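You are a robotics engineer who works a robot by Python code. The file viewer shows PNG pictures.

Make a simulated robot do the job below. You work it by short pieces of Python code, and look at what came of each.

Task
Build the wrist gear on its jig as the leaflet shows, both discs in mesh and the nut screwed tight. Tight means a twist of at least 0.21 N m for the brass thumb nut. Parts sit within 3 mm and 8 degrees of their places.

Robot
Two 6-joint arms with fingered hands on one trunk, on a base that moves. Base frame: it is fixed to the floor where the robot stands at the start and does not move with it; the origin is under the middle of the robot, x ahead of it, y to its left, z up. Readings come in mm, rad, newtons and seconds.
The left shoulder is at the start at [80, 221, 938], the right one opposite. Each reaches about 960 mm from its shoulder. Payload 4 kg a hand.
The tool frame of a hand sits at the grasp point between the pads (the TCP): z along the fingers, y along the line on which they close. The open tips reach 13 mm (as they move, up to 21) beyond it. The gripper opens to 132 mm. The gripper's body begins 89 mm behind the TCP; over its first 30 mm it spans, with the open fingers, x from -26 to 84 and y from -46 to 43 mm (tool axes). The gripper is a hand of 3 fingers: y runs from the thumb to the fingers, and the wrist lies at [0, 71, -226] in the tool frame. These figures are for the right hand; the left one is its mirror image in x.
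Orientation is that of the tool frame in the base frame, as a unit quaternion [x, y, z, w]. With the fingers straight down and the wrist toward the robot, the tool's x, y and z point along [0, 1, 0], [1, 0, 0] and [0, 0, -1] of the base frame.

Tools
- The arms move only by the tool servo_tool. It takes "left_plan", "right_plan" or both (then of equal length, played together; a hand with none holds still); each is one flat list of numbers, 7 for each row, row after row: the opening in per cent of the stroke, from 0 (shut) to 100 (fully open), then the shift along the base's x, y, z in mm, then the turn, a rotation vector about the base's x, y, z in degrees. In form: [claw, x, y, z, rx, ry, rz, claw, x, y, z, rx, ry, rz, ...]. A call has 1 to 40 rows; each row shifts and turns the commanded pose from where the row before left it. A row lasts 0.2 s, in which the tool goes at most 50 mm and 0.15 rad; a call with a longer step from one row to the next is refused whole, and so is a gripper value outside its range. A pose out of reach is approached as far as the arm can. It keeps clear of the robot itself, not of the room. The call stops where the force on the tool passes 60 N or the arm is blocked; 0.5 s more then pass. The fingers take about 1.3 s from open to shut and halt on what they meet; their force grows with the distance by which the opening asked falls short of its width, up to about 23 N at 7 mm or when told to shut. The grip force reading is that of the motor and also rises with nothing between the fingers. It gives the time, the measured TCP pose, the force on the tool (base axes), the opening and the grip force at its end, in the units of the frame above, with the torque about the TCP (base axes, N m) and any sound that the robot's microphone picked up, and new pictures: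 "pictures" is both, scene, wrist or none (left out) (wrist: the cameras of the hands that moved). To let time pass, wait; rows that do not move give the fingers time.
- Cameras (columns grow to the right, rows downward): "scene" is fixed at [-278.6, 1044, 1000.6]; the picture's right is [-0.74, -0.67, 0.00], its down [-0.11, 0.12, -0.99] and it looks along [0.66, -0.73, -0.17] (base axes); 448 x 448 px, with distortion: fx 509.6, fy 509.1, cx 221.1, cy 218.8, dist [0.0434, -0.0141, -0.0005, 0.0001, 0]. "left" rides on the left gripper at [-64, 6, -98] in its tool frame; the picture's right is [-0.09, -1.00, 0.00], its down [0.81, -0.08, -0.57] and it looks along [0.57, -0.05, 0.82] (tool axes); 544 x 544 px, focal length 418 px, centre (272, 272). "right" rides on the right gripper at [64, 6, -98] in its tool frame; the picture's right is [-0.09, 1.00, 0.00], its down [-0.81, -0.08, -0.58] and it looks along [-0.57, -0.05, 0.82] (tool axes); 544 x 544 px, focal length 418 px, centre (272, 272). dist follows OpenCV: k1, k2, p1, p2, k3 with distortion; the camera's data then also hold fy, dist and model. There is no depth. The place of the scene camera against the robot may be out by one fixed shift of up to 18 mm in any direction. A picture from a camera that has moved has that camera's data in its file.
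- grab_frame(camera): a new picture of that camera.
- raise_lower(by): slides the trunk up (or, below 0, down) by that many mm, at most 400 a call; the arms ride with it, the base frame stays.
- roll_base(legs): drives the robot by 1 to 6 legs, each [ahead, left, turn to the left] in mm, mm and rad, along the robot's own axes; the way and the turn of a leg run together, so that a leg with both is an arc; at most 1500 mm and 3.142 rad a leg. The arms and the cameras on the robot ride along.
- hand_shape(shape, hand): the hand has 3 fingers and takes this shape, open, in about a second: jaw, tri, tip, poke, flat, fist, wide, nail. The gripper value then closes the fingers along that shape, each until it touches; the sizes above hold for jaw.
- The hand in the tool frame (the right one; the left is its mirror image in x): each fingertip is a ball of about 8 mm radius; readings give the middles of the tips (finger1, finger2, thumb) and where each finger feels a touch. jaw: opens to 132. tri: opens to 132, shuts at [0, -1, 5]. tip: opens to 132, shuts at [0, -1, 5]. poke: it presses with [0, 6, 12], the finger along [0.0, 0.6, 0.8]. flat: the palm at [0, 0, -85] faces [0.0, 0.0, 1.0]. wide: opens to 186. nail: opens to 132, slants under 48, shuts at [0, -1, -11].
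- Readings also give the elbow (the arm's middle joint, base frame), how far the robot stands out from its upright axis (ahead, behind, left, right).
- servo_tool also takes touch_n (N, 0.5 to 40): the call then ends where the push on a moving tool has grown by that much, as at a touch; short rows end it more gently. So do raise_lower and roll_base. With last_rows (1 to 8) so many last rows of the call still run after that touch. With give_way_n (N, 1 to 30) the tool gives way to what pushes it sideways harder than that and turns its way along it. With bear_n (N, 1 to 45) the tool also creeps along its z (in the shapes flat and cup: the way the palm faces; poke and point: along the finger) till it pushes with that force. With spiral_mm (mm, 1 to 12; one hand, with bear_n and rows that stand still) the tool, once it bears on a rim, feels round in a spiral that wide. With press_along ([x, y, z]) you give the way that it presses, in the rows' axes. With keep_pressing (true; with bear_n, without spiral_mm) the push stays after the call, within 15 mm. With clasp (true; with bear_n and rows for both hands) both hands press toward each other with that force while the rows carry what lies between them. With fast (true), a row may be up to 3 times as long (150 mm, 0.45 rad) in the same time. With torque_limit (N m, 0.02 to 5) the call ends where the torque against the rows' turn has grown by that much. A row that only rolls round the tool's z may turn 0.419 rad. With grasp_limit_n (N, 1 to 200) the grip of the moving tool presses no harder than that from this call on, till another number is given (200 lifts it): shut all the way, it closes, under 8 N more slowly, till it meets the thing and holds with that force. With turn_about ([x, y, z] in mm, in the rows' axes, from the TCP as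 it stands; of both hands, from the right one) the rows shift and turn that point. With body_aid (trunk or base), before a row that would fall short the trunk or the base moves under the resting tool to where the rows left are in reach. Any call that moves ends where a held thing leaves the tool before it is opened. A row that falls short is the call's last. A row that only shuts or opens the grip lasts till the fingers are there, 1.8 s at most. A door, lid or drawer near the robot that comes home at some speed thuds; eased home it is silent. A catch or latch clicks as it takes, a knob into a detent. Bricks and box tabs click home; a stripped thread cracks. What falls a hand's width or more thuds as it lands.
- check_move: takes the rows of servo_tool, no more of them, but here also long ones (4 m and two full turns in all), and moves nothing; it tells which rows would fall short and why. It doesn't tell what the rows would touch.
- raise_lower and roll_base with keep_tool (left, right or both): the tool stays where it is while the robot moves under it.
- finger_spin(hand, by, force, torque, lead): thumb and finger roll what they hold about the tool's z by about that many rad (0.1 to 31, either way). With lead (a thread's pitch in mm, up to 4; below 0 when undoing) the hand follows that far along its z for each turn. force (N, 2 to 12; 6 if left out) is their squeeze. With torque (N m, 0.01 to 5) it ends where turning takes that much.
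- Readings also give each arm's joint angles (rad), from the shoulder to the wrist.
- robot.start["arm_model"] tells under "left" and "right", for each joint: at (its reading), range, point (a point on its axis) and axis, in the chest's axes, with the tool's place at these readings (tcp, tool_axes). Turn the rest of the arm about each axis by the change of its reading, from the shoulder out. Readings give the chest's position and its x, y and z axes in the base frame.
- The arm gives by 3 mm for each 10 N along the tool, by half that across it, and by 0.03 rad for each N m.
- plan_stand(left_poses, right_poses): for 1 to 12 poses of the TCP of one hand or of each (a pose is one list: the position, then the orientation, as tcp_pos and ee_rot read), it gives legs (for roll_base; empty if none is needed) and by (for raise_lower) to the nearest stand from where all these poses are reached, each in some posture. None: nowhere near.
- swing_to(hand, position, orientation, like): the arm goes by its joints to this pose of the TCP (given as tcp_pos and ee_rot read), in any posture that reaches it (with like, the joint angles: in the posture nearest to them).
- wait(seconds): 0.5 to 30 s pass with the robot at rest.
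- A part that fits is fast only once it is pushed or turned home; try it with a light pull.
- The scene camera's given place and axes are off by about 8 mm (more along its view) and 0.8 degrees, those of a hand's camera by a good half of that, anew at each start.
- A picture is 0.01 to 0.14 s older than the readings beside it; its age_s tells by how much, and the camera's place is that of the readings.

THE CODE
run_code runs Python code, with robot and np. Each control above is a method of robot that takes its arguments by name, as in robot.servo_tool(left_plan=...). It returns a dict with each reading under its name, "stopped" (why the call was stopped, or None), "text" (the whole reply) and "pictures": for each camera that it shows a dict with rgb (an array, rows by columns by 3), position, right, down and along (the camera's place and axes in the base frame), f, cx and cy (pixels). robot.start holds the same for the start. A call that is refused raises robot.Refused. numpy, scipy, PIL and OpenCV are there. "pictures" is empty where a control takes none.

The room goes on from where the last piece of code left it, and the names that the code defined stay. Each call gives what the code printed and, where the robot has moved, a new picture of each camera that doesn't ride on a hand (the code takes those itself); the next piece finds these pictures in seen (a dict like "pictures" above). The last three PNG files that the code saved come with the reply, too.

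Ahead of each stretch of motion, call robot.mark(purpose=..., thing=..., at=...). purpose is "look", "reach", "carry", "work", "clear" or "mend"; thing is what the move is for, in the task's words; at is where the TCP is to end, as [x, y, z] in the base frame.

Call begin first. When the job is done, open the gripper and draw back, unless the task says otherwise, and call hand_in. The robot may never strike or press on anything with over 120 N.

Request:
begin()

```text
The code runs in /workdir/runs/start0.
time: 0.0
left_tcp_pos: [573.9, 401.3, 407.4]
left_ee_rot: [0.685, 0.686, 0.223, 0.105]
left_contact_force: [-0.7, 0.4, -0.2]
left_ft_torque: [0.01, 0.01, 0.03]
left_opening: 132.0
left_grasp_force: 0.1
left_shape: jaw
left_fingertips: [[-11.7, 74.2, 4.5], [12.5, 73.6, 5.4], [-0.3, -75.5, 4.4]]
left_joint angles: [0.3, 0.264, 0.0, 1.573, -0.236, -2.002, -0.321]
left_elbow: [206.5, 260.5, 583.7]
right_tcp_pos: [270.8, -205.2, 987.5]
right_ee_rot: [0.707, 0.707, -0.001, 0.0]
right_contact_force: [-0.4, 0.5, 0.3]
right_ft_torque: [-0.04, -0.03, 0.02]
right_opening: 131.9
right_grasp_force: 0.0
right_shape: jaw
right_fingertips: [[12.3, 74.2, 4.5], [-11.5, 73.7, 5.0], [-0.1, -74.5, 4.0]]
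right_joint angles: [-0.059, 1.34, 0.0, 2.25, -0.042, 1.997, 0.028]
right_elbow: [453.0, -197.5, 886.3]
trunk travel left (down, up): [-190.0, 650.0]
robot x, y, heading: [-1.1, 1.4, -0.0]
stands out: [654.0, 290.0, 424.0, 296.0]
chest position: [2.2, 0.9, 938.1]
chest axes: [[1.0, 0.0, -0.0028], [0.0, 1.0, -0.0004], [0.0028, 0.0004, 1.0]]
at 0 s; pictures: scene
```

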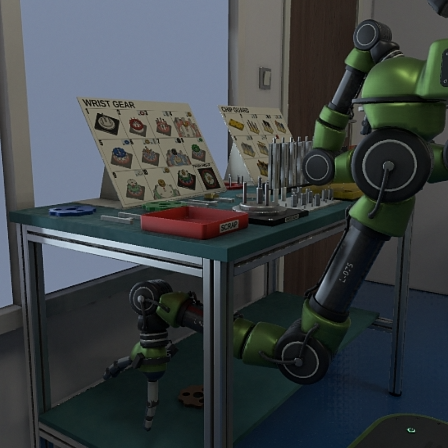

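```python
from PIL import Image
import json
print(robot.start.keys())
print(robot.start['arm_model'])
def save(p,name,scale=1):
    im=Image.fromarray(p['rgb'])
    if scale!=1: im=im.resize((im.width*scale,im.height*scale),Image.LANCZOS)
    im.save(name)
P={}
for c in ['scene','left','right']:
    r=robot.grab_frame(camera=c)
    print(r.keys())
    p=r['pictures'][c]
    P[c]=p
    print({k:v for k,v in p.items() if k!='rgb'})
    save(p,c+'.png',3 if c=='scene' else 2)
```

```text
dict_keys(['stopped', 'text', 'time', 'left_tcp_pos', 'left_ee_rot', 'left_contact_force', 'left_ft_torque', 'left_opening', 'left_grasp_force', 'left_shape', 'left_fingertips', 'left_joint angles', 'left_elbow', 'right_tcp_pos', 'right_ee_rot', 'right_contact_force', 'right_ft_torque', 'right_opening', 'right_grasp_force', 'right_shape', 'right_fingertips', 'right_joint angles', 'right_elbow', 'trunk travel left (down, up)', 'robot x, y, heading', 'stands out', 'chest position', 'chest axes', 'pictures', 'arm_model'])
{'left': {'at': [0.29967, 0.26389, 0.0, 1.57202, -0.23492, -2.00207, -0.32184], 'range': [[-1.8675, 1.8675], [-1.15192, 2.16421], [0.0, 0.0], [0.03491, 2.56563], [-2.86234, 2.86234], [-2.00713, 2.00713], [-3.00197, 3.00197]], 'point': [[77.1, 220.4, 104.1], [77.4, 220.4, 0.4], [105.7, 229.1, -108.1], [206.9, 260.3, -351.3], [317.3, 294.4, -358.9], [531.6, 360.6, -297.3], [515.9, 371.2, -364.7]], 'axis': [[-0.0028, -0.0004, 1.0], [0.2952, -0.9554, 0.0004], [0.0, 0.0, 0.0], [0.2952, -0.9554, 0.0004], [-0.9213, -0.2848, -0.2648], [0.346, -0.9111, -0.224], [0.2239, -0.1516, 0.9627]], 'slides': [False, False, False, False, False, False, False], 'tcp': [571.2, 400.6, -527.0], 'tool_axes': [[-0.0401, 0.9856, 0.1646], [0.8899, -0.0397, 0.4544], [0.4544, 0.1647, -0.8754]]}, 'right':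 {'at': [-0.06004, 1.34076, 0.0, 2.25043, -0.04224, 1.99613, 0.02862], 'range': [[-1.8675, 1.8675], [-1.15192, 2.16421], [0.0, 0.0], [0.03491, 2.56563], [-2.86234, 2.86234], [-2.00713, 2.00713], [-3.00197, 3.00197]], 'point': [[77.1, -221.3, 103.9], [77.4, -221.2, 0.3], [186.8, -214.7, -25.1], [450.6, -198.8, -47.3], [436.9, -199.7, 67.8], [335.4, -205.8, 276.9], [290.7, -205.8, 223.1]], 'axis': [[0.0028, 0.0004, -1.0], [0.0599, -0.9982, -0.0003], [0.0, 0.0, 0.0], [0.0599, -0.9982, -0.0003], [-0.4364, -0.0264, 0.8994], [0.022, -0.9996, -0.0187], [-0.6393, 0.0003, -0.769]], 'slides': [False, False, False, False, False, False, False], 'tcp': [265.8, -205.7, 51.0], 'tool_axes': [[0.0, 1.0, 0.0004], [1.0, 0.0, 0.0046], [0.0046, 0.0004, -1.0]]}}
dict_keys(['stopped', 'text', 'taken', 'pictures'])
{'position': array([-278.6, 1044. , 1000.6]), 'right': array([-0.7447, -0.6674,  0.    ]), 'down': array([-0.112 ,  0.125 , -0.9858]), 'along': array([ 0.6579, -0.7341, -0.1679]), 'f': 509.6, 'cx': 221.1, 'cy': 218.8, 'fy': 509.1, 'dist': array([ 0.0434, -0.0141, -0.0005,  0.0001,  0.    ]), 'model': 'radial', 'age_s': 0.025}
dict_keys(['stopped', 'text', 'taken', 'pictures'])
{'position': array([538.5, 323.6, 485. ]), 'right': array([-0.8852, -0.0531, -0.4621]), 'down': array([-0.358 ,  0.712 ,  0.6041]), 'along': array([ 0.2969,  0.7001, -0.6493]), 'f': 418.4, 'cx': 272.0, 'cy': 272.0, 'age_s': 0.029}
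dict_keys(['stopped', 'text', 'taken', 'pictures'])
{'position': array([ 277.8, -142.4, 1084.7]), 'right': array([ 0.9956, -0.0943, -0.    ]), 'down': array([-0.0772, -0.8144,  0.5751]), 'along': array([-0.0543, -0.5726, -0.8181]), 'f': 418.4, 'cx': 272.0, 'cy': 272.0, 'age_s': 0.034}
at 0 s; pictures: scene.png, left.png, right.png
```

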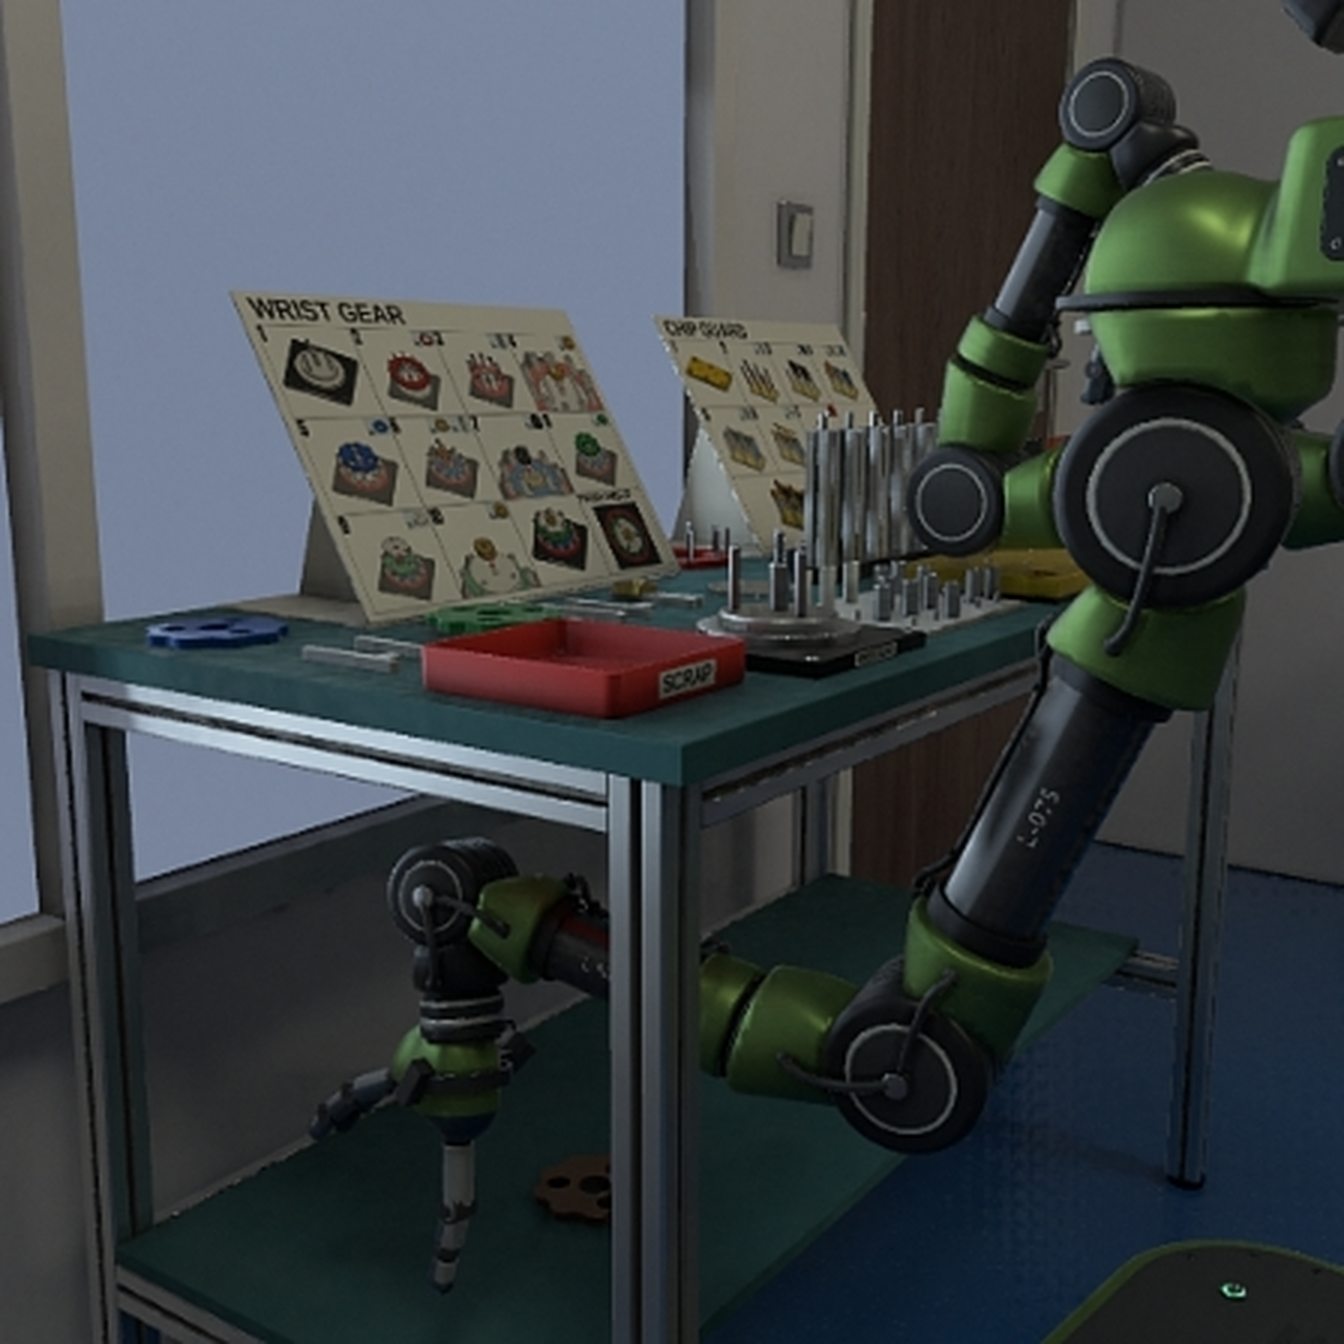

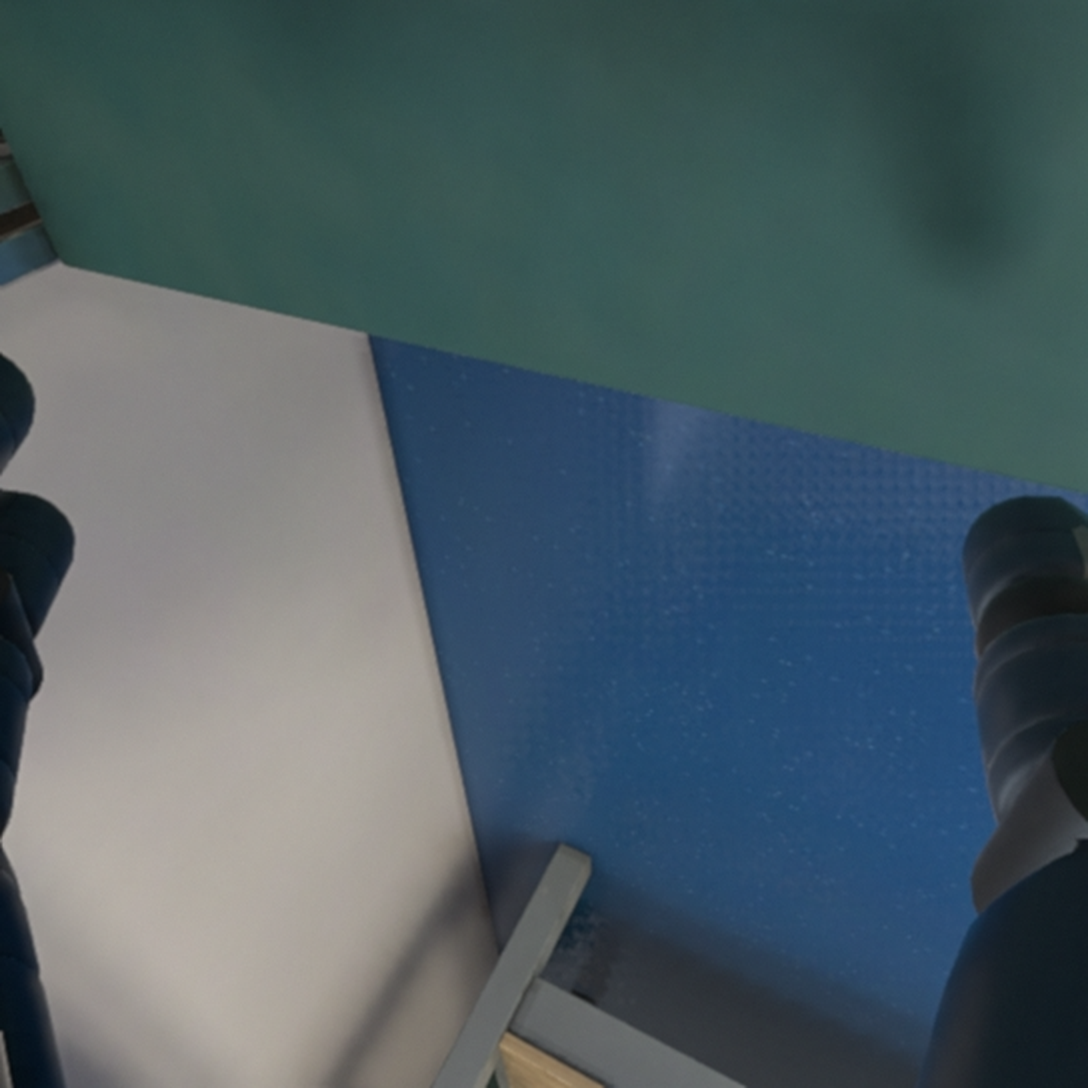

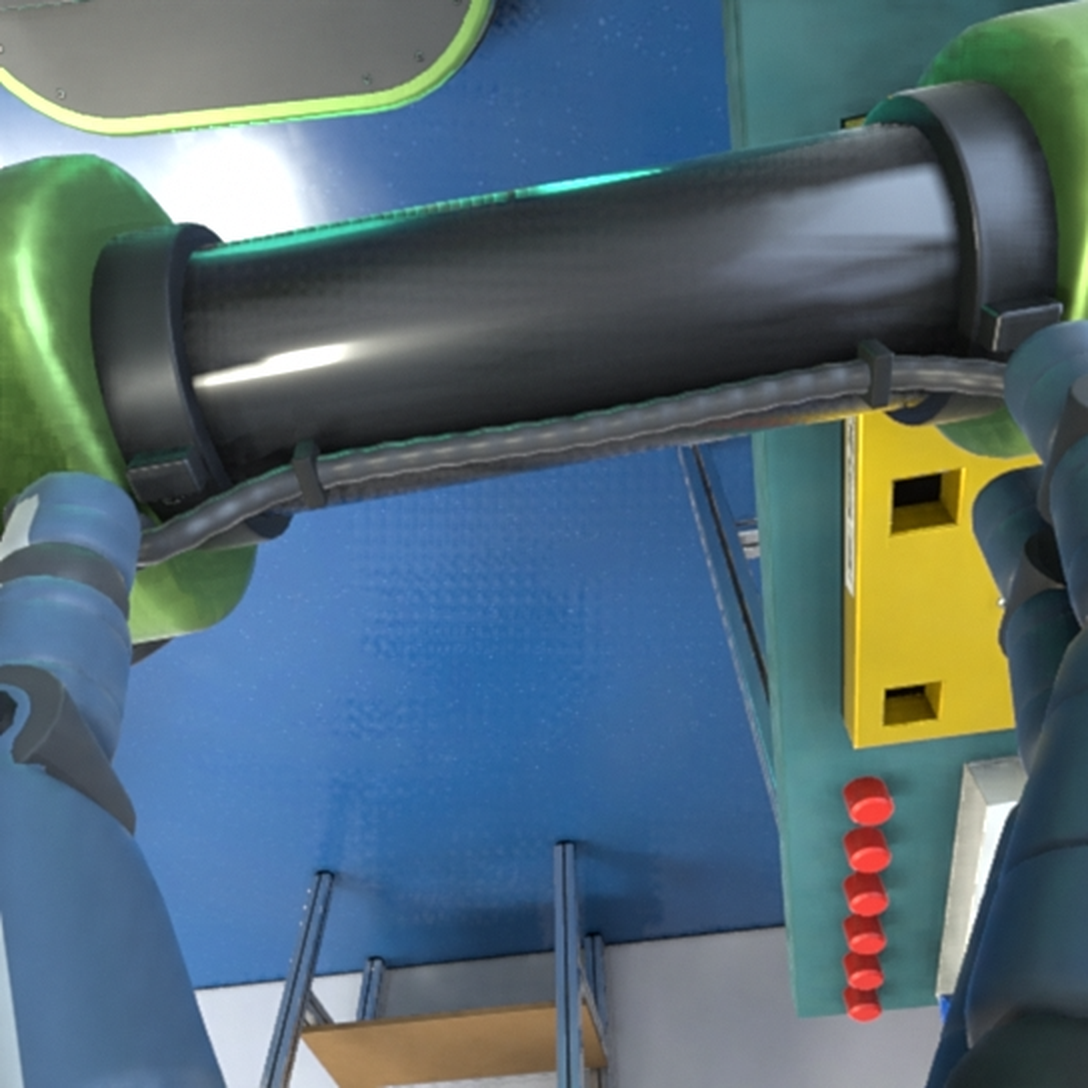

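```python
import cv2
from scipy.spatial.transform import Rotation as R
def crop(p,box,scale,name):
    im=Image.fromarray(p['rgb']).crop(box)
    im=im.resize((int(im.width*scale),int(im.height*scale)),Image.BICUBIC); im.save(name); return im
def ray(p,u,v):
    if 'dist' in p:
        K=np.array([[p['f'],0,p['cx']],[0,p['fy'],p['cy']],[0,0,1]])
        x,y=cv2.undistortPoints(np.array([[[u,v]]],float),K,np.array(p['dist']))[0,0]
    else:
        x=(u-p['cx'])/p['f'];y=(v-p['cy'])/p['f']
    d=x*np.array(p['right'])+y*np.array(p['down'])+np.array(p['along'])
    return np.array(p['position'],float),d/np.linalg.norm(d)
def onz(p,u,v,z):
    o,d=ray(p,u,v); return o+d*(z-o[2])/d[2]
def proj(p,X):
    X=np.atleast_2d(X)-np.array(p['position'])
    c=np.stack([X@p['right'],X@p['down'],X@p['along']],1)
    x=c[:,0]/c[:,2];y=c[:,1]/c[:,2]
    if 'dist' in p:
        k1,k2,p1,p2,k3=p['dist'];r2=x*x+y*y;s=1+k1*r2+k2*r2*r2
        x,y=x*s+2*p1*x*y+p2*(r2+2*x*x),y*s+p1*(r2+2*y*y)+2*p2*x*y
        return np.stack([p['cx']+p['f']*x,p['cy']+p['fy']*y],1)
    return np.stack([p['cx']+p['f']*x,p['cy']+p['f']*y],1)
fr=[robot.grab_frame(camera='scene')['pictures']['scene']['rgb'].astype(float) for i in range(6)]
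S=dict(P['scene']); S['rgb']=np.clip(np.mean(fr,0)*1.5,0,255).astype(np.uint8)
crop(S,(70,90,235,215),8,'a.png')
crop(S,(0,170,190,270),7,'b.png')
crop(S,(180,120,370,250),7,'c.png')
for z in [740,760,780,800,820,850]:
    print(z,[onz(S,u/3,v/3,z).round() for u,v in [(683,742),(30,636),(1045,605)]])
```

```text
740 [array([471., 185., 740.]), array([1346.,  268.,  740.]), array([ 642., -704.,  740.])]
760 [array([414., 251., 760.]), array([1221.,  328.,  760.]), array([ 571., -570.,  760.])]
780 [array([356., 317., 780.]), array([1097.,  387.,  780.]), array([ 501., -436.,  780.])]
800 [array([299., 383., 800.]), array([972., 447., 800.]), array([ 430., -301.,  800.])]
820 [array([241., 449., 820.]), array([847., 506., 820.]), array([ 359., -167.,  820.])]
850 [array([155., 547., 850.]), array([660., 596., 850.]), array([253.,  34., 850.])]
at 0 s; pictures: a.png, b.png, c.png
```

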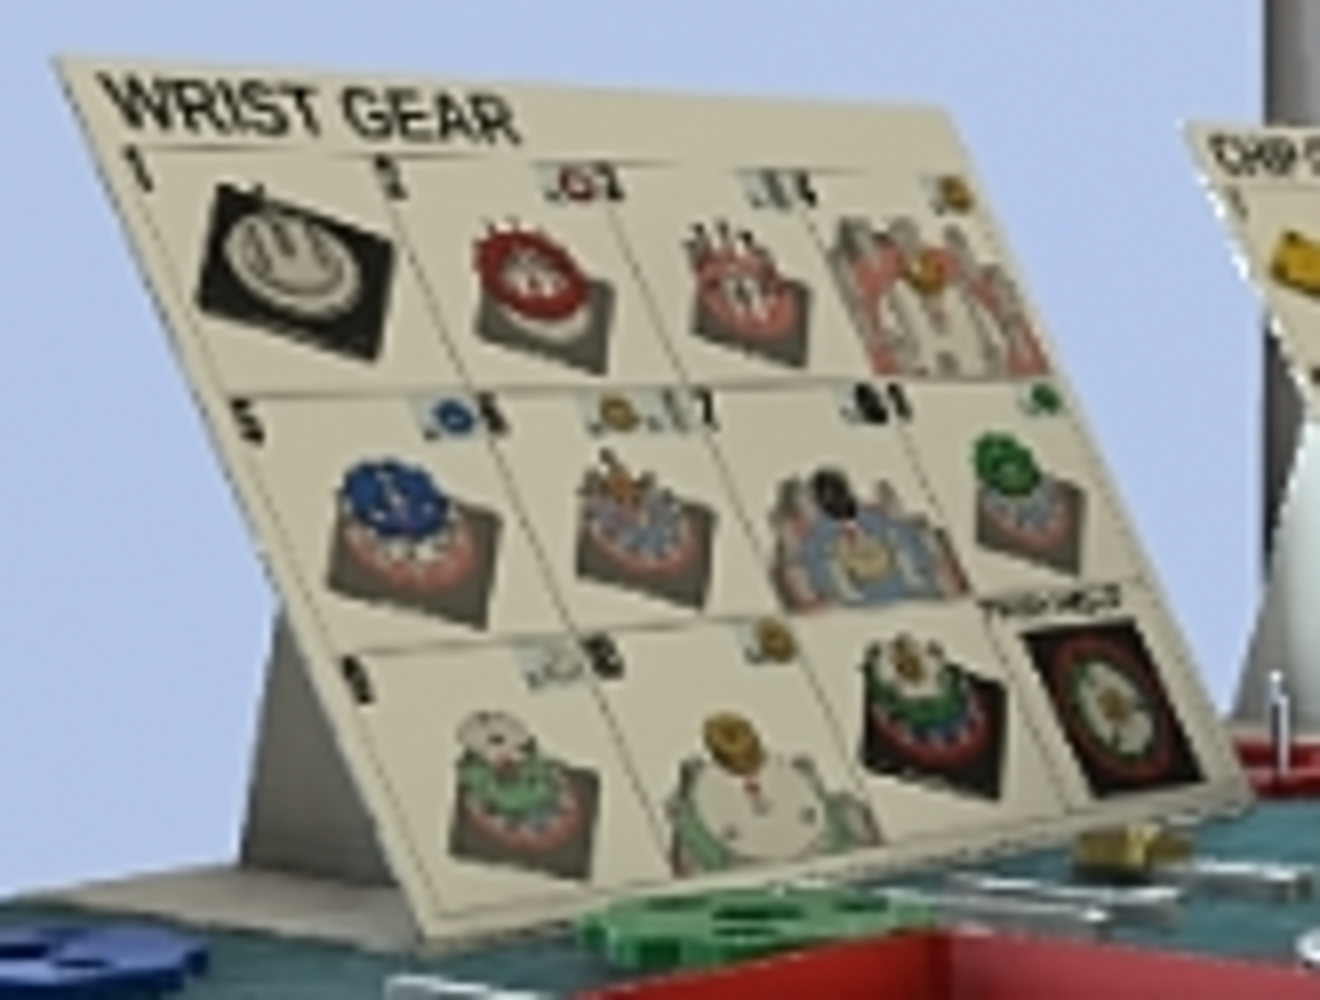

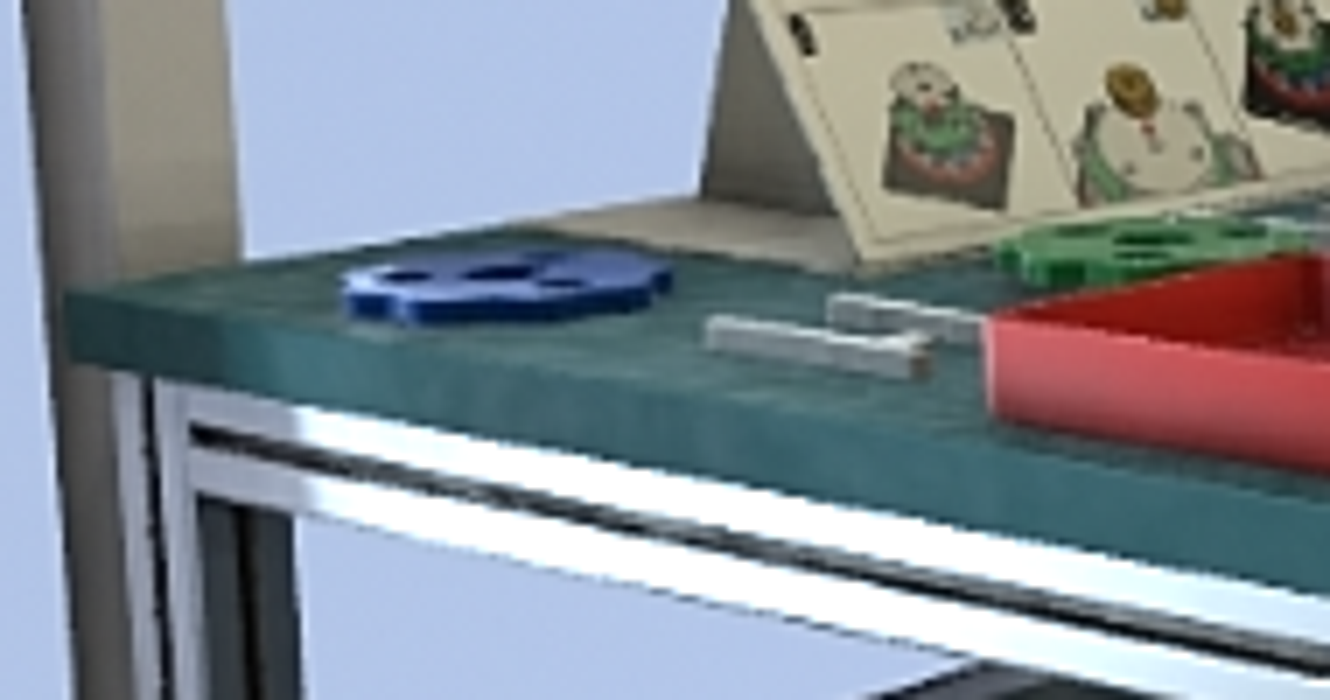

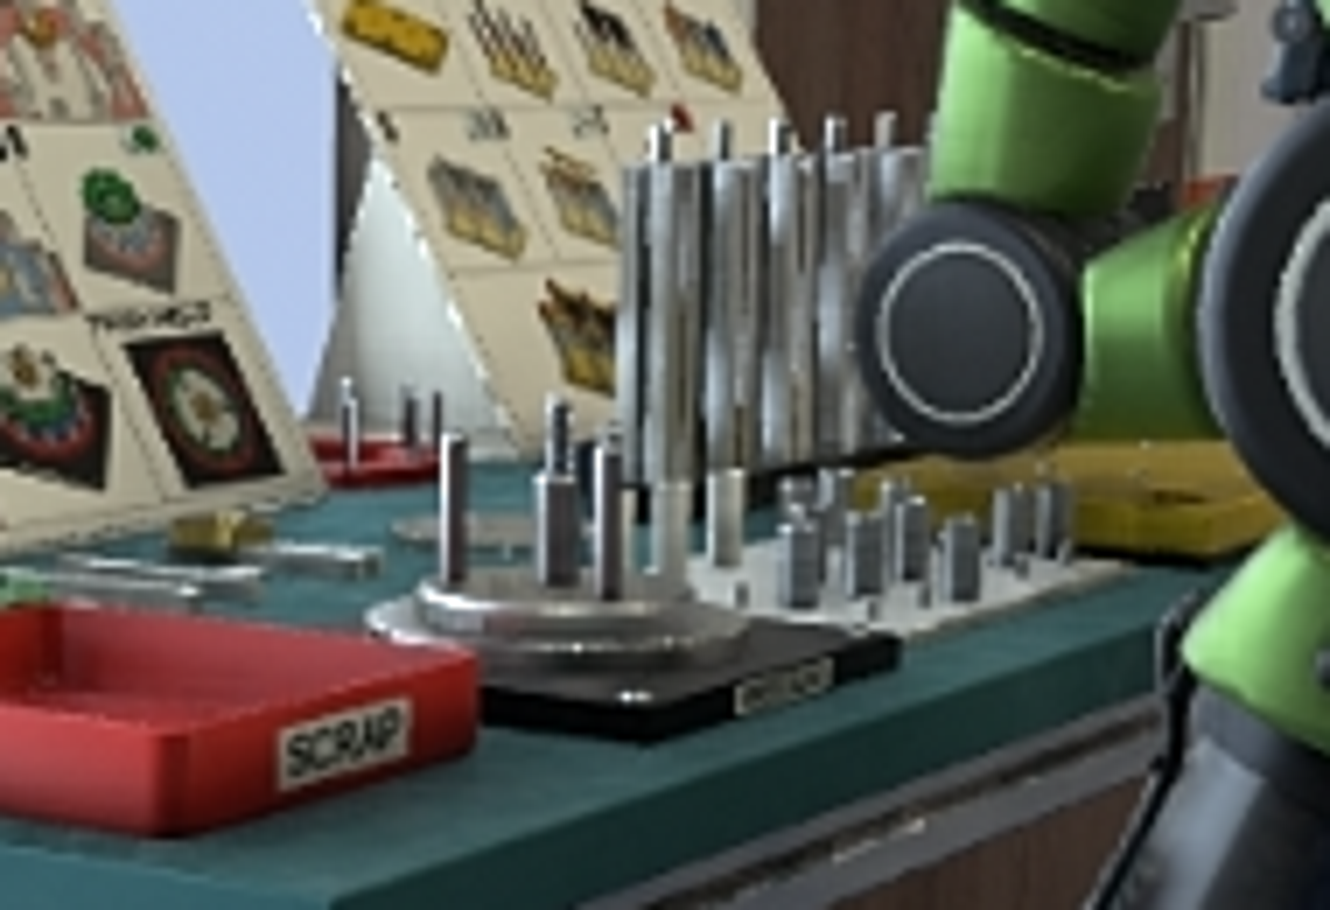

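```python
Rr=P['right']
for z in [760,770,780,790,800,810,820]:
    print(z,'scene',[onz(S,u/3,v/3,z).round() for u,v in [(683,742),(1045,605)]],'right',[onz(Rr,u/2,v/2,z).round() for u,v in [(738,0),(768,440),(800,1015)]])
print('foot',onz(S,1187/3,1184/3,0))
for z in [250,280,300,320,350]:
    print(z,[onz(S,u/3,v/3,z).round() for u,v in [(1140,940),(120,1245),(835,875),(575,1185)]], [onz(P['left'],u/2,v/2,z).round() for u,v in [(62,262),(1088,492)]])
print(proj(S,[robot.start['left_tcp_pos'],robot.start['left_elbow'],robot.start['right_elbow']])*3)
crop(S,(0,230,300,448),4.5,'a.png')
print(robot.start['text'])
```

```text
760 scene [array([414., 251., 760.]), array([ 571., -570.,  760.])] right [array([ 340., -160.,  760.]), array([ 359., -324.,  760.]), array([ 414., -838.,  760.])]
770 scene [array([385., 284., 770.]), array([ 536., -503.,  770.])] right [array([ 338., -160.,  770.]), array([ 356., -318.,  770.]), array([ 409., -817.,  770.])]
780 scene [array([356., 317., 780.]), array([ 501., -436.,  780.])] right [array([ 336., -159.,  780.]), array([ 354., -313.,  780.]), array([ 405., -796.,  780.])]
790 scene [array([327., 350., 790.]), array([ 465., -369.,  790.])] right [array([ 334., -158.,  790.]), array([ 351., -307.,  790.]), array([ 401., -774.,  790.])]
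800 scene [array([299., 383., 800.]), array([ 430., -301.,  800.])] right [array([ 332., -158.,  800.]), array([ 349., -301.,  800.]), array([ 397., -753.,  800.])]
810 scene [array([270., 416., 810.]), array([ 395., -234.,  810.])] right [array([ 330., -157.,  810.]), array([ 346., -296.,  810.]), array([ 393., -731.,  810.])]
820 scene [array([241., 449., 820.]), array([ 359., -167.,  820.])] right [array([ 328., -157.,  820.]), array([ 344., -290.,  820.]), array([ 389., -710.,  820.])]
foot [ 447.35399895 -772.81588902    0.        ]
250 [array([ 592., -924.,  250.]), array([931., 421., 250.]), array([1078., -879.,  250.]), array([701.,  79., 250.])] [array([910., 520., 250.]), array([477., 471., 250.])]
280 [array([ 558., -846.,  280.]), array([883., 446., 280.]), array([1024., -802.,  280.]), array([661., 117., 280.])] [array([863., 495., 280.]), array([485., 453., 280.])]
300 [array([ 534., -793.,  300.]), array([851., 463., 300.]), array([ 988., -751.,  300.]), array([635., 143., 300.])] [array([831., 478., 300.]), array([490., 440., 300.])]
320 [array([ 511., -741.,  320.]), array([819., 479., 320.]), array([ 952., -699.,  320.]), array([609., 169., 320.])] [array([799., 462., 320.]), array([496., 427., 320.])]
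350 [array([ 476., -662.,  350.]), array([770., 504., 350.]), array([ 898., -623.,  350.]), array([570., 207., 350.])] [array([752., 437., 350.]), array([503., 409., 350.])]
[[ 383.5324792  1211.40381636]
 [ 920.61479841 1067.70225568]
 [ 971.22825374  521.44704896]]
time: 0.0
left_tcp_pos: [573.9, 401.3, 407.4]
left_ee_rot: [0.685, 0.686, 0.223, 0.105]
left_contact_force: [-0.7, 0.4, -0.2]
left_ft_torque: [0.01, 0.01, 0.03]
left_opening: 132.0
left_grasp_force: 0.1
left_shape: jaw
left_fingertips: [[-11.7, 74.2, 4.5], [12.5, 73.6, 5.4], [-0.3, -75.5, 4.4]]
left_joint angles: [0.3, 0.264, 0.0, 1.573, -0.236, -2.002, -0.321]
left_elbow: [206.5, 260.5, 583.7]
right_tcp_pos: [270.8, -205.2, 987.5]
right_ee_rot: [0.707, 0.707, -0.001, 0.0]
right_contact_force: [-0.4, 0.5, 0.3]
right_ft_torque: [-0.04, -0.03, 0.02]
right_opening: 131.9
right_grasp_force: 0.0
right_shape: jaw
right_fingertips: [[12.3, 74.2, 4.5], [-11.5, 73.7, 5.0], [-0.1, -74.5, 4.0]]
right_joint angles: [-0.059, 1.34, 0.0, 2.25, -0.042, 1.997, 0.028]
right_elbow: [453.0, -197.5, 886.3]
trunk travel left (down, up): [-190.0, 650.0]
robot x, y, heading: [-1.1, 1.4, -0.0]
stands out: [654.0, 290.0, 424.0, 296.0]
chest position: [2.2, 0.9, 938.1]
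chest axes: [[1.0, 0.0, -0.0028], [0.0, 1.0, -0.0004], [0.0028, 0.0004, 1.0]]
at 0 s; pictures: a.png
```

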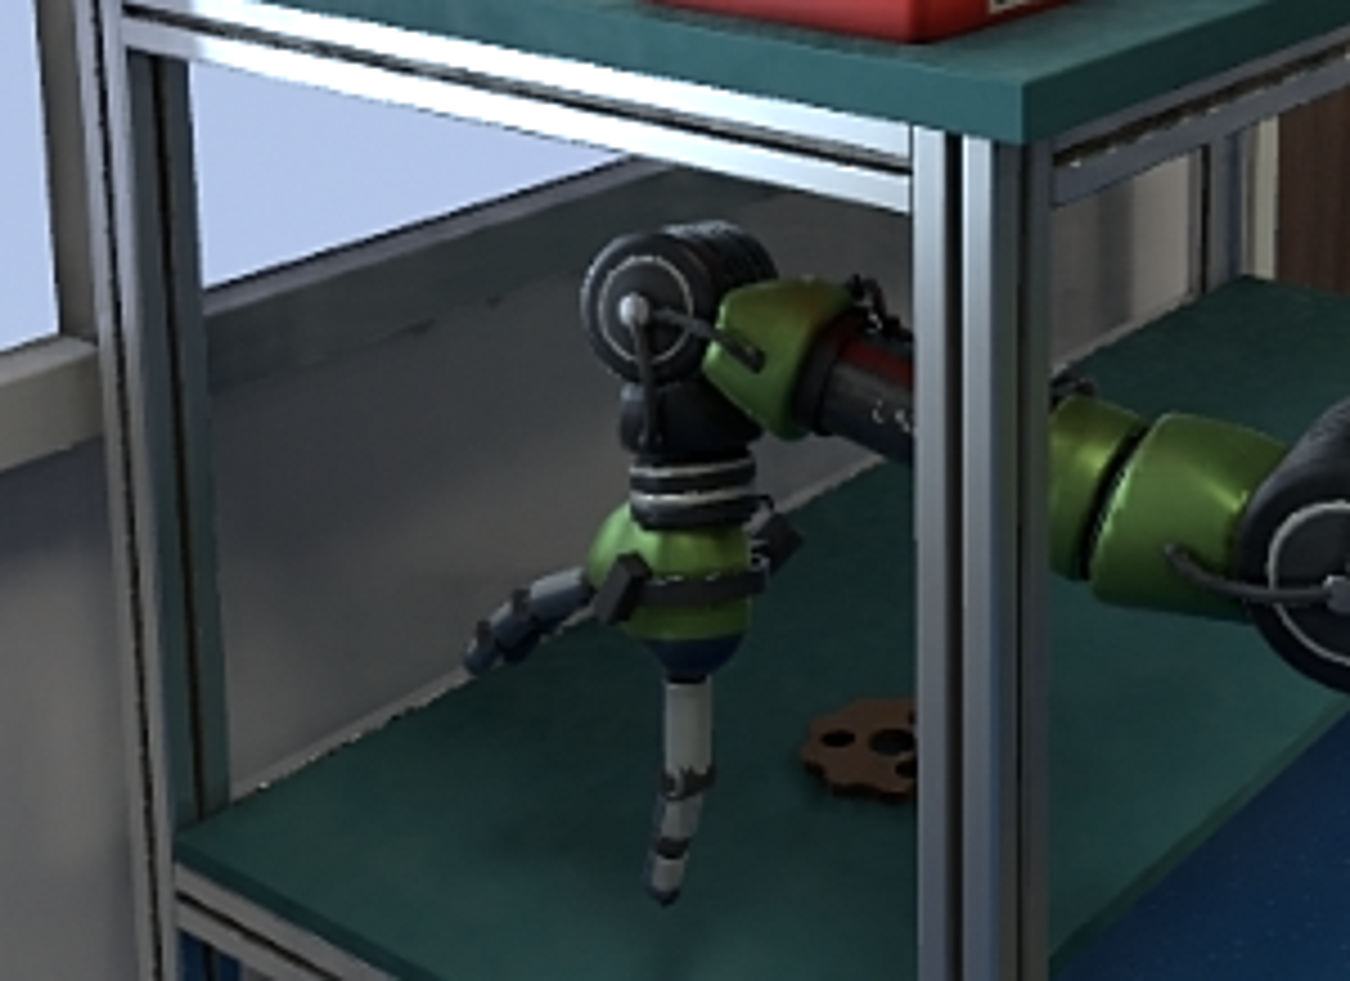

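```python
from scipy.optimize import least_squares
AM=robot.start['arm_model']
def fk(hand,q,chest=None,heading=0.0,full=False):
    m=AM[hand]
    Rm=np.eye(3); t=np.zeros(3); pts=[]; axs=[]
    for i in range(7):
        a=np.array(m['axis'][i]); p=np.array(m['point'][i])
        pts.append(Rm@p+t); axs.append(Rm@a)
        if i==2: continue
        Ri=R.from_rotvec(a/np.linalg.norm(a)*(q[i]-m['at'][i])).as_matrix()
        t=t+Rm@(p-Ri@p); Rm=Rm@Ri
    tcp=Rm@np.array(m['tcp'])+t; T=Rm@np.array(m['tool_axes']).T
    if chest is None: chest=CH
    C=R.from_euler('z',heading).as_matrix()@CA
    tcp=C@tcp+chest; T=C@T
    if full: return tcp,T,np.array(pts)@C.T+chest,np.array(axs)@C.T
    return tcp,T
CH=np.array(robot.start['chest position']); CA=np.array(robot.start['chest axes']).T
for h in ['left','right']:
    tcp,T,pts,axs=fk(h,robot.start[h+'_joint angles'],full=True)
    print(tcp.round(1),R.from_matrix(T).as_quat().round(3),robot.start[h+'_tcp_pos'])
    print(pts.round(0)); print('in tool',((pts-tcp)@T).round(0)[5:],(axs@T).round(3)[5:])
IDX=[0,1,3,4,5,6]
def ik(hand,pos,T,q0,chest=None,heading=0.0):
    rg=np.array(AM[hand]['range'])[IDX]
    def f(x):
        q=np.zeros(7);q[IDX]=x
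        p,M=fk(hand,q,chest,heading)
        return np.r_[(p-pos)/200,R.from_matrix(M@T.T).as_rotvec()]
    x0=np.clip(np.array(q0)[IDX],rg[:,0]+1e-4,rg[:,1]-1e-4)
    s=least_squares(f,x0,bounds=(rg[:,0],rg[:,1]),xtol=1e-5,ftol=1e-6)
    q=np.zeros(7);q[IDX]=s.x
    return q,np.linalg.norm(s.fun)*200
Z=813
for n,(u,v) in dict(blue=(217,636),green=(495,620),jigcorner=(815,677),jig2=(925,645),flange=(780,650),nut=(628,598),cover=(745,592),ring=(700,566),pin1=(350,665),pin2=(385,650),leafL=(372,624),leafR=(680,570),scrapc=(610,716),scrapl=(425,688),scrapr=(745,682),rack=(850,570),white=(1020,603)).items():
    print(n,onz(S,u/3,v/3,Z).round())
```

```text
[572.  401.8 409.8] [0.684 0.685 0.226 0.105] [573.9, 401.3, 407.4]
[[  80.  221. 1042.]
 [  80.  221.  938.]
 [ 108.  230.  830.]
 [ 208.  261.  586.]
 [ 319.  295.  578.]
 [ 533.  362.  640.]
 [ 517.  372.  572.]]
in tool [[  -0.   71. -226.]
 [  -0.   26. -172.]] [[-0.949  0.242  0.203]
 [ 0.     0.643 -0.766]]
[ 268.4 -204.9  988.3] [0.707 0.707 0.001 0.   ] [270.8, -205.2, 987.5]
[[  80. -220. 1042.]
 [  80. -220.  938.]
 [ 189. -214.  912.]
 [ 453. -198.  889.]
 [ 439. -199. 1004.]
 [ 339. -205. 1214.]
 [ 294. -205. 1160.]]
in tool [[  -0.   71. -226.]
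 [  -0.   26. -172.]] [[-1.     0.021  0.018]
 [-0.    -0.643  0.766]]
blue [783. 388. 813.]
green [686. 182. 813.]
jigcorner [325. 217. 813.]
jig2 [342.  52. 813.]
flange [410. 144. 813.]
nut [700.   2. 813.]
cover [ 646. -107.  813.]
ring [ 829. -253.  813.]
pin1 [597. 398. 813.]
pin2 [631. 342. 813.]
leafL [745. 266. 813.]
leafR [ 819. -208.  813.]
scrapc [339. 402. 813.]
scrapl [490. 419. 813.]
scrapr [348. 263. 813.]
rack [ 680. -332.  813.]
white [ 408. -212.  813.]
at 0 s; pictures: none, as the robot has not moved
```

```python
def Td(psi):
    s,c=np.sin(np.radians(psi)),np.cos(np.radians(psi))
    return np.array([[-s,c,0],[c,s,0],[0,0,-1.]]).T
def ik_an(hand,pos,T,chest,heading=0.0):
    # wrist-centre seed + numeric polish ; returns list of solutions
    W=np.array(pos)+T@np.array([0,71,-226.])
    C=R.from_euler('z',heading).as_matrix()
    sh=chest+C@np.array([77.3,220.4 if hand=='left' else -221.2,0])
    d=C.T@(W-sh); az=np.arctan2(d[1],d[0]); r=np.hypot(d[0],d[1]); D=np.hypot(r,d[2])
    L1,L2=376.5,344.
    if D>L1+L2-1 or D<200: return []
    bend=np.pi-np.arccos((L1**2+L2**2-D**2)/(2*L1*L2))
    a1=np.arccos((L1**2+D**2-L2**2)/(2*L1*D))
    up=np.arctan2(r,-d[2])-a1
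    q=np.array([az if hand=='left' else -az,up-0.104,0,bend+0.21,0,0,0])
    out=[]
    for q5,q6,q7 in [(0,-1 if hand=='left' else 1,2),(0,-1 if hand=='left' else 1,-2),(0,-1 if hand=='left' else 1,0)]:
        q[4:]=q5,q6,q7
        s,e=ik(hand,np.array(pos,float),T,q,chest,heading)
        if e<1: out.append(s); break
    return out
import time
t0=time.time()
for dz in [350,450,550,640]:
    ch=CH+[0,0,dz]
    print('dz',dz)
    for n,hand,p in [('jigL','left',(410,144,850)),('jigR','right',(410,144,850)),('blue','left',(783,388,820)),('green','left',(686,182,820)),('pin','left',(600,398,820)),('nutL','left',(700,2,820)),('nutR','right',(700,2,820)),('ringR','right',(829,-253,820))]:
        print(' %-6s'%n,''.join('#' if ik_an(hand,p,Td(psi),ch) else '.' for psi in range(0,360,15)))
print(time.time()-t0)
```

```text
dz 350
 jigL   ......#####.#####.......
 jigR   ..........#####.######..
 blue   ..........###.###.......
 green  .#..########.#######...#
 pin    .......######.#######...
 nutL   ....#######.######......
 nutR   .......######.#######...
 ringR  ........................
dz 450
 jigL   .....######.######......
 jigR   ........#######.#######.
 blue   ........................
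 green  .....#######.######.....
 pin    ....#########.#########.
 nutL   .......####.####........
 nutR   .........####.####......
 ringR  ........................
dz 550
 jigL   ...########.########....
 jigR   ###.###########.########
 blue   ........................
 green  .........#######........
 pin    .......######.######....
 nutL   ........................
 nutR   ........................
 ringR  ........................
dz 640
 jigL   ###########.############
 jigR   .........######.#######.
 blue   ........................
 green  ........................
 pin    ............###.........
 nutL   ........................
 nutR   ........................
 ringR  ........................
39.52705216407776
at 0 s; pictures: none, as the robot has not moved
```

```python
ST=dict(robot.start)
def upd(r):
    global ST,CH,CA
    for k,v in r.items():
        if k not in('pictures',): ST[k]=v
    return r
def pose(h):
    return np.array(ST[h+'_tcp_pos'],float),R.from_quat(ST[h+'_ee_rot']).as_matrix()
def brief(r,h=None):
    hs=[h] if h else ['left','right']
    print('t',r.get('time'),'stopped',r.get('stopped'))
    for h in hs:
        p,T=pose(h)
        print(' ',h,'pos',p.round(1),'yaw %.1f'%(np.degrees(np.arctan2(T[1,1],T[0,1]))%360),'z',T[:,2].round(3),'F',ST[h+'_contact_force'],'M',ST[h+'_ft_torque'],'open',ST[h+'_opening'],'gf',ST[h+'_grasp_force'],'q',np.round(ST[h+'_joint angles'],2))
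def rows_path(p0,T0,wps,step=45,ang=0.14):
    # wps: list of (pos,T,claw); straight legs
    rows=[]
    for p1,T1,c in wps:
        p1=np.array(p1,float)
        rv=R.from_matrix(T1@T0.T).as_rotvec()
        n=int(max(1,np.ceil(np.linalg.norm(p1-p0)/step),np.ceil(np.linalg.norm(rv)/ang)))
        for i in range(n): rows.append([c,*((p1-p0)/n),*np.degrees(rv/n)])
        p0,T0=p1,T1
    return rows
def flat(rows): return [float(x) for r in rows for x in r]
p0,T0=pose('left')
wps=[((470,345,410),T0,45),((170,270,420),T0,45)]
rows=rows_path(p0,T0,wps)
q=np.array(ST['left_joint angles']);p=p0.copy()
for r_ in rows:
    p=p+r_[1:4]; q,e=ik('left',p,T0,q); _,_,pts,_=fk('left',q,full=True)
    print(p.round(),q.round(2),round(e,1),'elbow',pts[3].round(),'wrist',pts[5].round())
print(robot.check_move(left_plan=flat(rows))['text'])
```

```text
[539. 383. 408.] [ 0.28  0.15  0.    1.71 -0.23 -2.01 -0.31] 5.7 elbow [171. 248. 573.] wrist [496. 343. 634.]
[505. 364. 409.] [ 0.26  0.04  0.    1.84 -0.23 -2.01 -0.29] 10.6 elbow [131. 235. 565.] wrist [456. 323. 632.]
[470. 345. 410.] [ 0.24 -0.07  0.    1.95 -0.22 -2.01 -0.27] 13.3 elbow [ 91. 224. 561.] wrist [418. 304. 631.]
[427. 334. 411.] [ 0.24 -0.19  0.    2.08 -0.22 -2.01 -0.27] 13.4 elbow [ 47. 213. 563.] wrist [374. 294. 633.]
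[384. 324. 413.] [ 0.24 -0.31  0.    2.18 -0.22 -2.01 -0.27] 11.3 elbow [  5. 203. 569.] wrist [333. 283. 636.]
[341. 313. 414.] [ 0.24 -0.42  0.    2.27 -0.22 -2.01 -0.26] 7.2 elbow [-35. 194. 580.] wrist [295. 273. 640.]
[299. 302. 416.] [ 0.23 -0.53  0.    2.36 -0.22 -2.01 -0.24] 1.1 elbow [-73. 186. 595.] wrist [259. 263. 645.]
[256. 291. 417.] [ 0.22 -0.67  0.    2.43 -0.21 -1.95 -0.22] 0.0 elbow [-117.  177.  620.] wrist [217. 252. 647.]
[213. 281. 419.] [ 0.21 -0.82  0.    2.48 -0.2  -1.86 -0.19] 0.0 elbow [-162.  170.  653.] wrist [175. 241. 649.]
[170. 270. 420.] [ 0.18 -0.97  0.    2.52 -0.19 -1.75 -0.14] 0.0 elbow [-204.  170.  695.] wrist [132. 231. 650.]
left hand would fall short: row 1, 2, 3, 4, 6, 10 (row 1: joint 5 at its end (1 is at the shoulder); short by 21.0 mm and 0.0 rad; another posture of the arm reaches the last pose; with body_aid the robot looks for a place from which the rows are in reach)
left fingertips at the last pose, as now bent (base frame): [[238.0, 256.0, 447.0], [237.0, 279.0, 451.0], [104.0, 273.0, 383.0]]
at 0 s; pictures: scene
```

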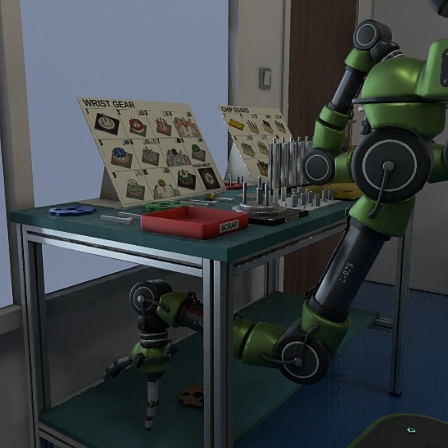

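```python
def rows_from_poses(p0,T0,poses,claws):
    rows=[]
    for (p,T),c in zip(poses,claws):
        rows+=rows_path(p0,T0,[(p,T,c)],step=49,ang=0.148); p0,T0=p,T
    return rows
q0=np.array(ST['left_joint angles'])
qa=np.array([0.2,-0.15,0,2.0,-0.2,-1.93,-0.3]); qb=np.array([0.03,-0.93,0,2.48,-0.1,-1.85,-0.3])
qs=[q0+(qa-q0)*s for s in np.linspace(0,1,5)[1:]]+[qa+(qb-qa)*s for s in np.linspace(0,1,9)[1:]]
off=pose('left')[0]-fk('left',q0)[0]
poses=[]
for q in qs:
    p,T,pts,_=fk('left',q,full=True); poses.append((p+off,T))
    print(p.round(),'elbow',pts[3].round(),'wrist',pts[5].round(),'tips',(p+T@[0,45,5]).round(),(p+T@[0,-45,5]).round())
rows=rows_from_poses(*pose('left'),poses,[45]*len(poses))
print(len(rows));print(robot.check_move(left_plan=flat(rows))['text'])
```

```text
[546. 379. 400.] elbow [173. 248. 574.] wrist [500. 340. 629.] tips [588. 377. 417.] [509. 383. 374.]
[518. 358. 394.] elbow [137. 236. 566.] wrist [466. 320. 622.] tips [559. 355. 412.] [481. 362. 367.]
[488. 337. 392.] elbow [100. 226. 562.] wrist [430. 302. 619.] tips [529. 333. 411.] [453. 343. 365.]
[458. 319. 394.] elbow [ 62. 218. 562.] wrist [394. 285. 620.] tips [498. 314. 414.] [423. 325. 366.]
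[420. 301. 383.] elbow [ 25. 212. 565.] wrist [361. 272. 610.] tips [461. 295. 402.] [385. 307. 356.]
[382. 284. 376.] elbow [-10. 207. 572.] wrist [328. 261. 605.] tips [423. 277. 394.] [346. 291. 349.]
[343. 269. 372.] elbow [-45. 204. 583.] wrist [295. 251. 602.] tips [385. 262. 389.] [307. 277. 346.]
[305. 256. 371.] elbow [-80. 203. 597.] wrist [262. 242. 604.] tips [347. 248. 387.] [268. 264. 346.]
[267. 245. 374.] elbow [-112.  203.  614.] wrist [230. 235. 608.] tips [309. 236. 390.] [230. 253. 350.]
[231. 235. 381.] elbow [-143.  205.  635.] wrist [200. 230. 615.] tips [273. 225. 395.] [193. 244. 358.]
[195. 227. 390.] elbow [-172.  208.  658.] wrist [170. 226. 626.] tips [237. 216. 403.] [157. 237. 368.]
[161. 220. 403.] elbow [-198.  213.  684.] wrist [143. 223. 639.] tips [204. 209. 415.] [123. 231. 381.]
12
every row is in reach
left fingertips at the last pose, as now bent (base frame): [[227.0, 189.0, 424.0], [233.0, 213.0, 424.0], [96.0, 237.0, 369.0]]
at 0 s; pictures: scene
```

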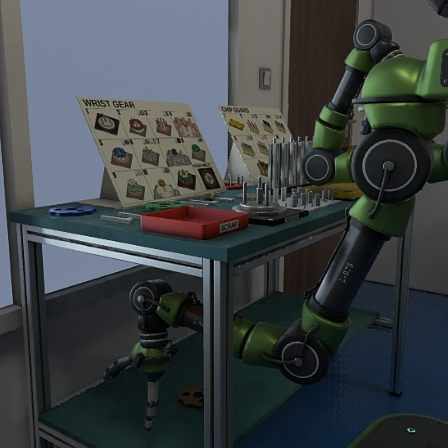

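```python
qa=np.array([0.2,-0.15,0,2.06,-0.2,-1.93,-0.3]); qm=np.array([0.11,-0.53,0,2.36,-0.15,-1.9,-0.3])
qs=[q0+(qa-q0)*s for s in np.linspace(0,1,5)[1:]]+[qa+(qm-qa)*s for s in np.linspace(0,1,5)[1:]]+[qm+(qb-qm)*s for s in np.linspace(0,1,5)[1:]]
poses=[]
for q in qs:
    p,T,pts,_=fk('left',q,full=True); poses.append((p+off,T)); print(p.round(),pts[5].round())
rows=rows_from_poses(*pose('left'),poses,[45]*len(poses))
c=robot.check_move(left_plan=flat(rows))['text'];print(c)
if c.startswith('every'):
    robot.mark(purpose='clear',thing='left hand out from under the bench',at=list(map(float,poses[-1][0])))
    r=upd(robot.servo_tool(left_plan=flat(rows)));brief(r);print(r['text'])
```

```text
[548. 380. 406.] [500. 340. 634.]
[523. 359. 406.] [464. 320. 632.]
[495. 339. 410.] [428. 301. 634.]
[467. 321. 419.] [390. 284. 640.]
[433. 302. 415.] [358. 271. 637.]
[399. 286. 414.] [325. 260. 637.]
[366. 271. 416.] [293. 250. 640.]
[332. 258. 421.] [262. 241. 646.]
[290. 246. 411.] [232. 235. 640.]
[247. 236. 404.] [202. 230. 636.]
[204. 227. 402.] [172. 226. 636.]
[161. 220. 403.] [143. 223. 639.]
every row is in reach
left fingertips at the last pose, as now bent (base frame): [[227.0, 189.0, 424.0], [233.0, 213.0, 424.0], [97.0, 237.0, 369.0]]
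t 3.1 stopped None
  left pos [162.8 219.9 402.2] yaw 344.8 z [ 0.365 -0.089 -0.927] F [-0.4, -0.1, -0.9] M [0.01, 0.0, -0.02] open 59.2 gf 0.1 q [ 0.02 -0.93  0.    2.48 -0.1  -1.85 -0.29]
  right pos [ 271.3 -205.9  986.9] yaw 360.0 z [-0.001 -0.001 -1.   ] F [0.5, 0.3, -0.7] M [0.0, -0.01, 0.0] open 131.9 gf 0.1 q [-0.06  1.34  0.    2.25 -0.04  2.    0.03]
time: 3.1
left_tcp_pos: [162.8, 219.9, 402.2]
left_ee_rot: [0.779, 0.597, 0.12, 0.149]
left_contact_force: [-0.4, -0.1, -0.9]
left_ft_torque: [0.01, 0.0, -0.02]
left_opening: 59.2
left_grasp_force: 0.1
left_shape: jaw
left_fingertips: [[-12.5, 36.4, 5.0], [12.0, 37.1, 4.8], [0.7, -38.9, 4.1]]
left_joint angles: [0.021, -0.93, 0.0, 2.48, -0.099, -1.847, -0.293]
left_elbow: [-196.5, 214.5, 683.5]
right_tcp_pos: [271.3, -205.9, 986.9]
right_ee_rot: [0.707, 0.707, -0.001, 0.0]
right_contact_force: [0.5, 0.3, -0.7]
right_ft_torque: [0.0, -0.01, 0.0]
right_opening: 131.9
right_grasp_force: 0.1
right_shape: jaw
right_fingertips: [[12.3, 74.2, 4.5], [-11.5, 73.7, 5.0], [-0.1, -74.5, 4.0]]
right_joint angles: [-0.059, 1.335, 0.0, 2.246, -0.042, 2.002, 0.028]
right_elbow: [454.1, -202.9, 887.9]
left joints allow a turn about the tool's z of: [1.047, 0.0]
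trunk travel left (down, up): [-190.0, 650.0]
robot x, y, heading: [-1.1, 1.4, -0.0]
stands out: [524.0, 290.0, 294.0, 297.0]
chest position: [1.5, 0.9, 937.3]
chest axes: [[1.0, 0.0, -0.0012], [0.0, 1.0, -0.0001], [0.0012, 0.0001, 1.0]]
at 3 s; pictures: scene
```

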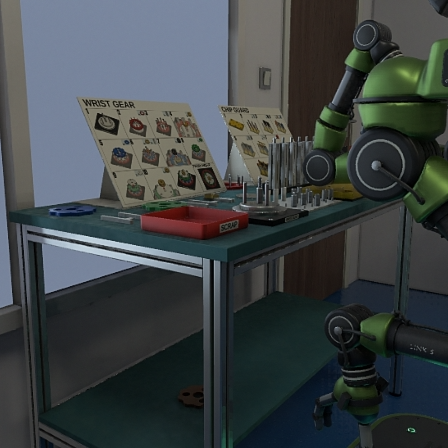

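```python
robot.mark(purpose='reach',thing='working height over the bench',at=[163,220,782])
r=upd(robot.raise_lower(by=380));brief(r);print(r['chest position'],r['chest axes'])
CH=np.array(r['chest position']); CA=np.array(r['chest axes']).T
for c in ['left','right']:
    P[c]=robot.grab_frame(camera=c)['pictures'][c]; save(P[c],c+'.png',2)
S2=robot.grab_frame(camera='scene')['pictures']['scene']; S2['rgb']=np.clip(S2['rgb']*1.5,0,255).astype(np.uint8)
crop(S2,(200,100,448,260),5,'a.png')
```

```text
t 8.6 stopped None
  left pos [163.9 219.7 782.5] yaw 344.7 z [ 0.367 -0.088 -0.926] F [-0.7, -0.9, -0.2] M [-0.01, 0.0, 0.01] open 59.2 gf 0.1 q [ 0.02 -0.93  0.    2.48 -0.1  -1.85 -0.3 ]
  right pos [ 271.  -204.  1366.4] yaw 360.0 z [-0.001 -0.001 -1.   ] F [-0.4, -0.9, 0.3] M [0.0, 0.01, -0.03] open 131.9 gf 0.1 q [-0.06  1.34  0.    2.24 -0.04  2.    0.03]
[2.2, 0.0, 1314.8] [[1.0, 0.0, -0.0011], [0.0, 1.0, -0.0001], [0.0011, 0.0001, 1.0]]
at 9 s; pictures: scene, left.png, right.png, a.png
```

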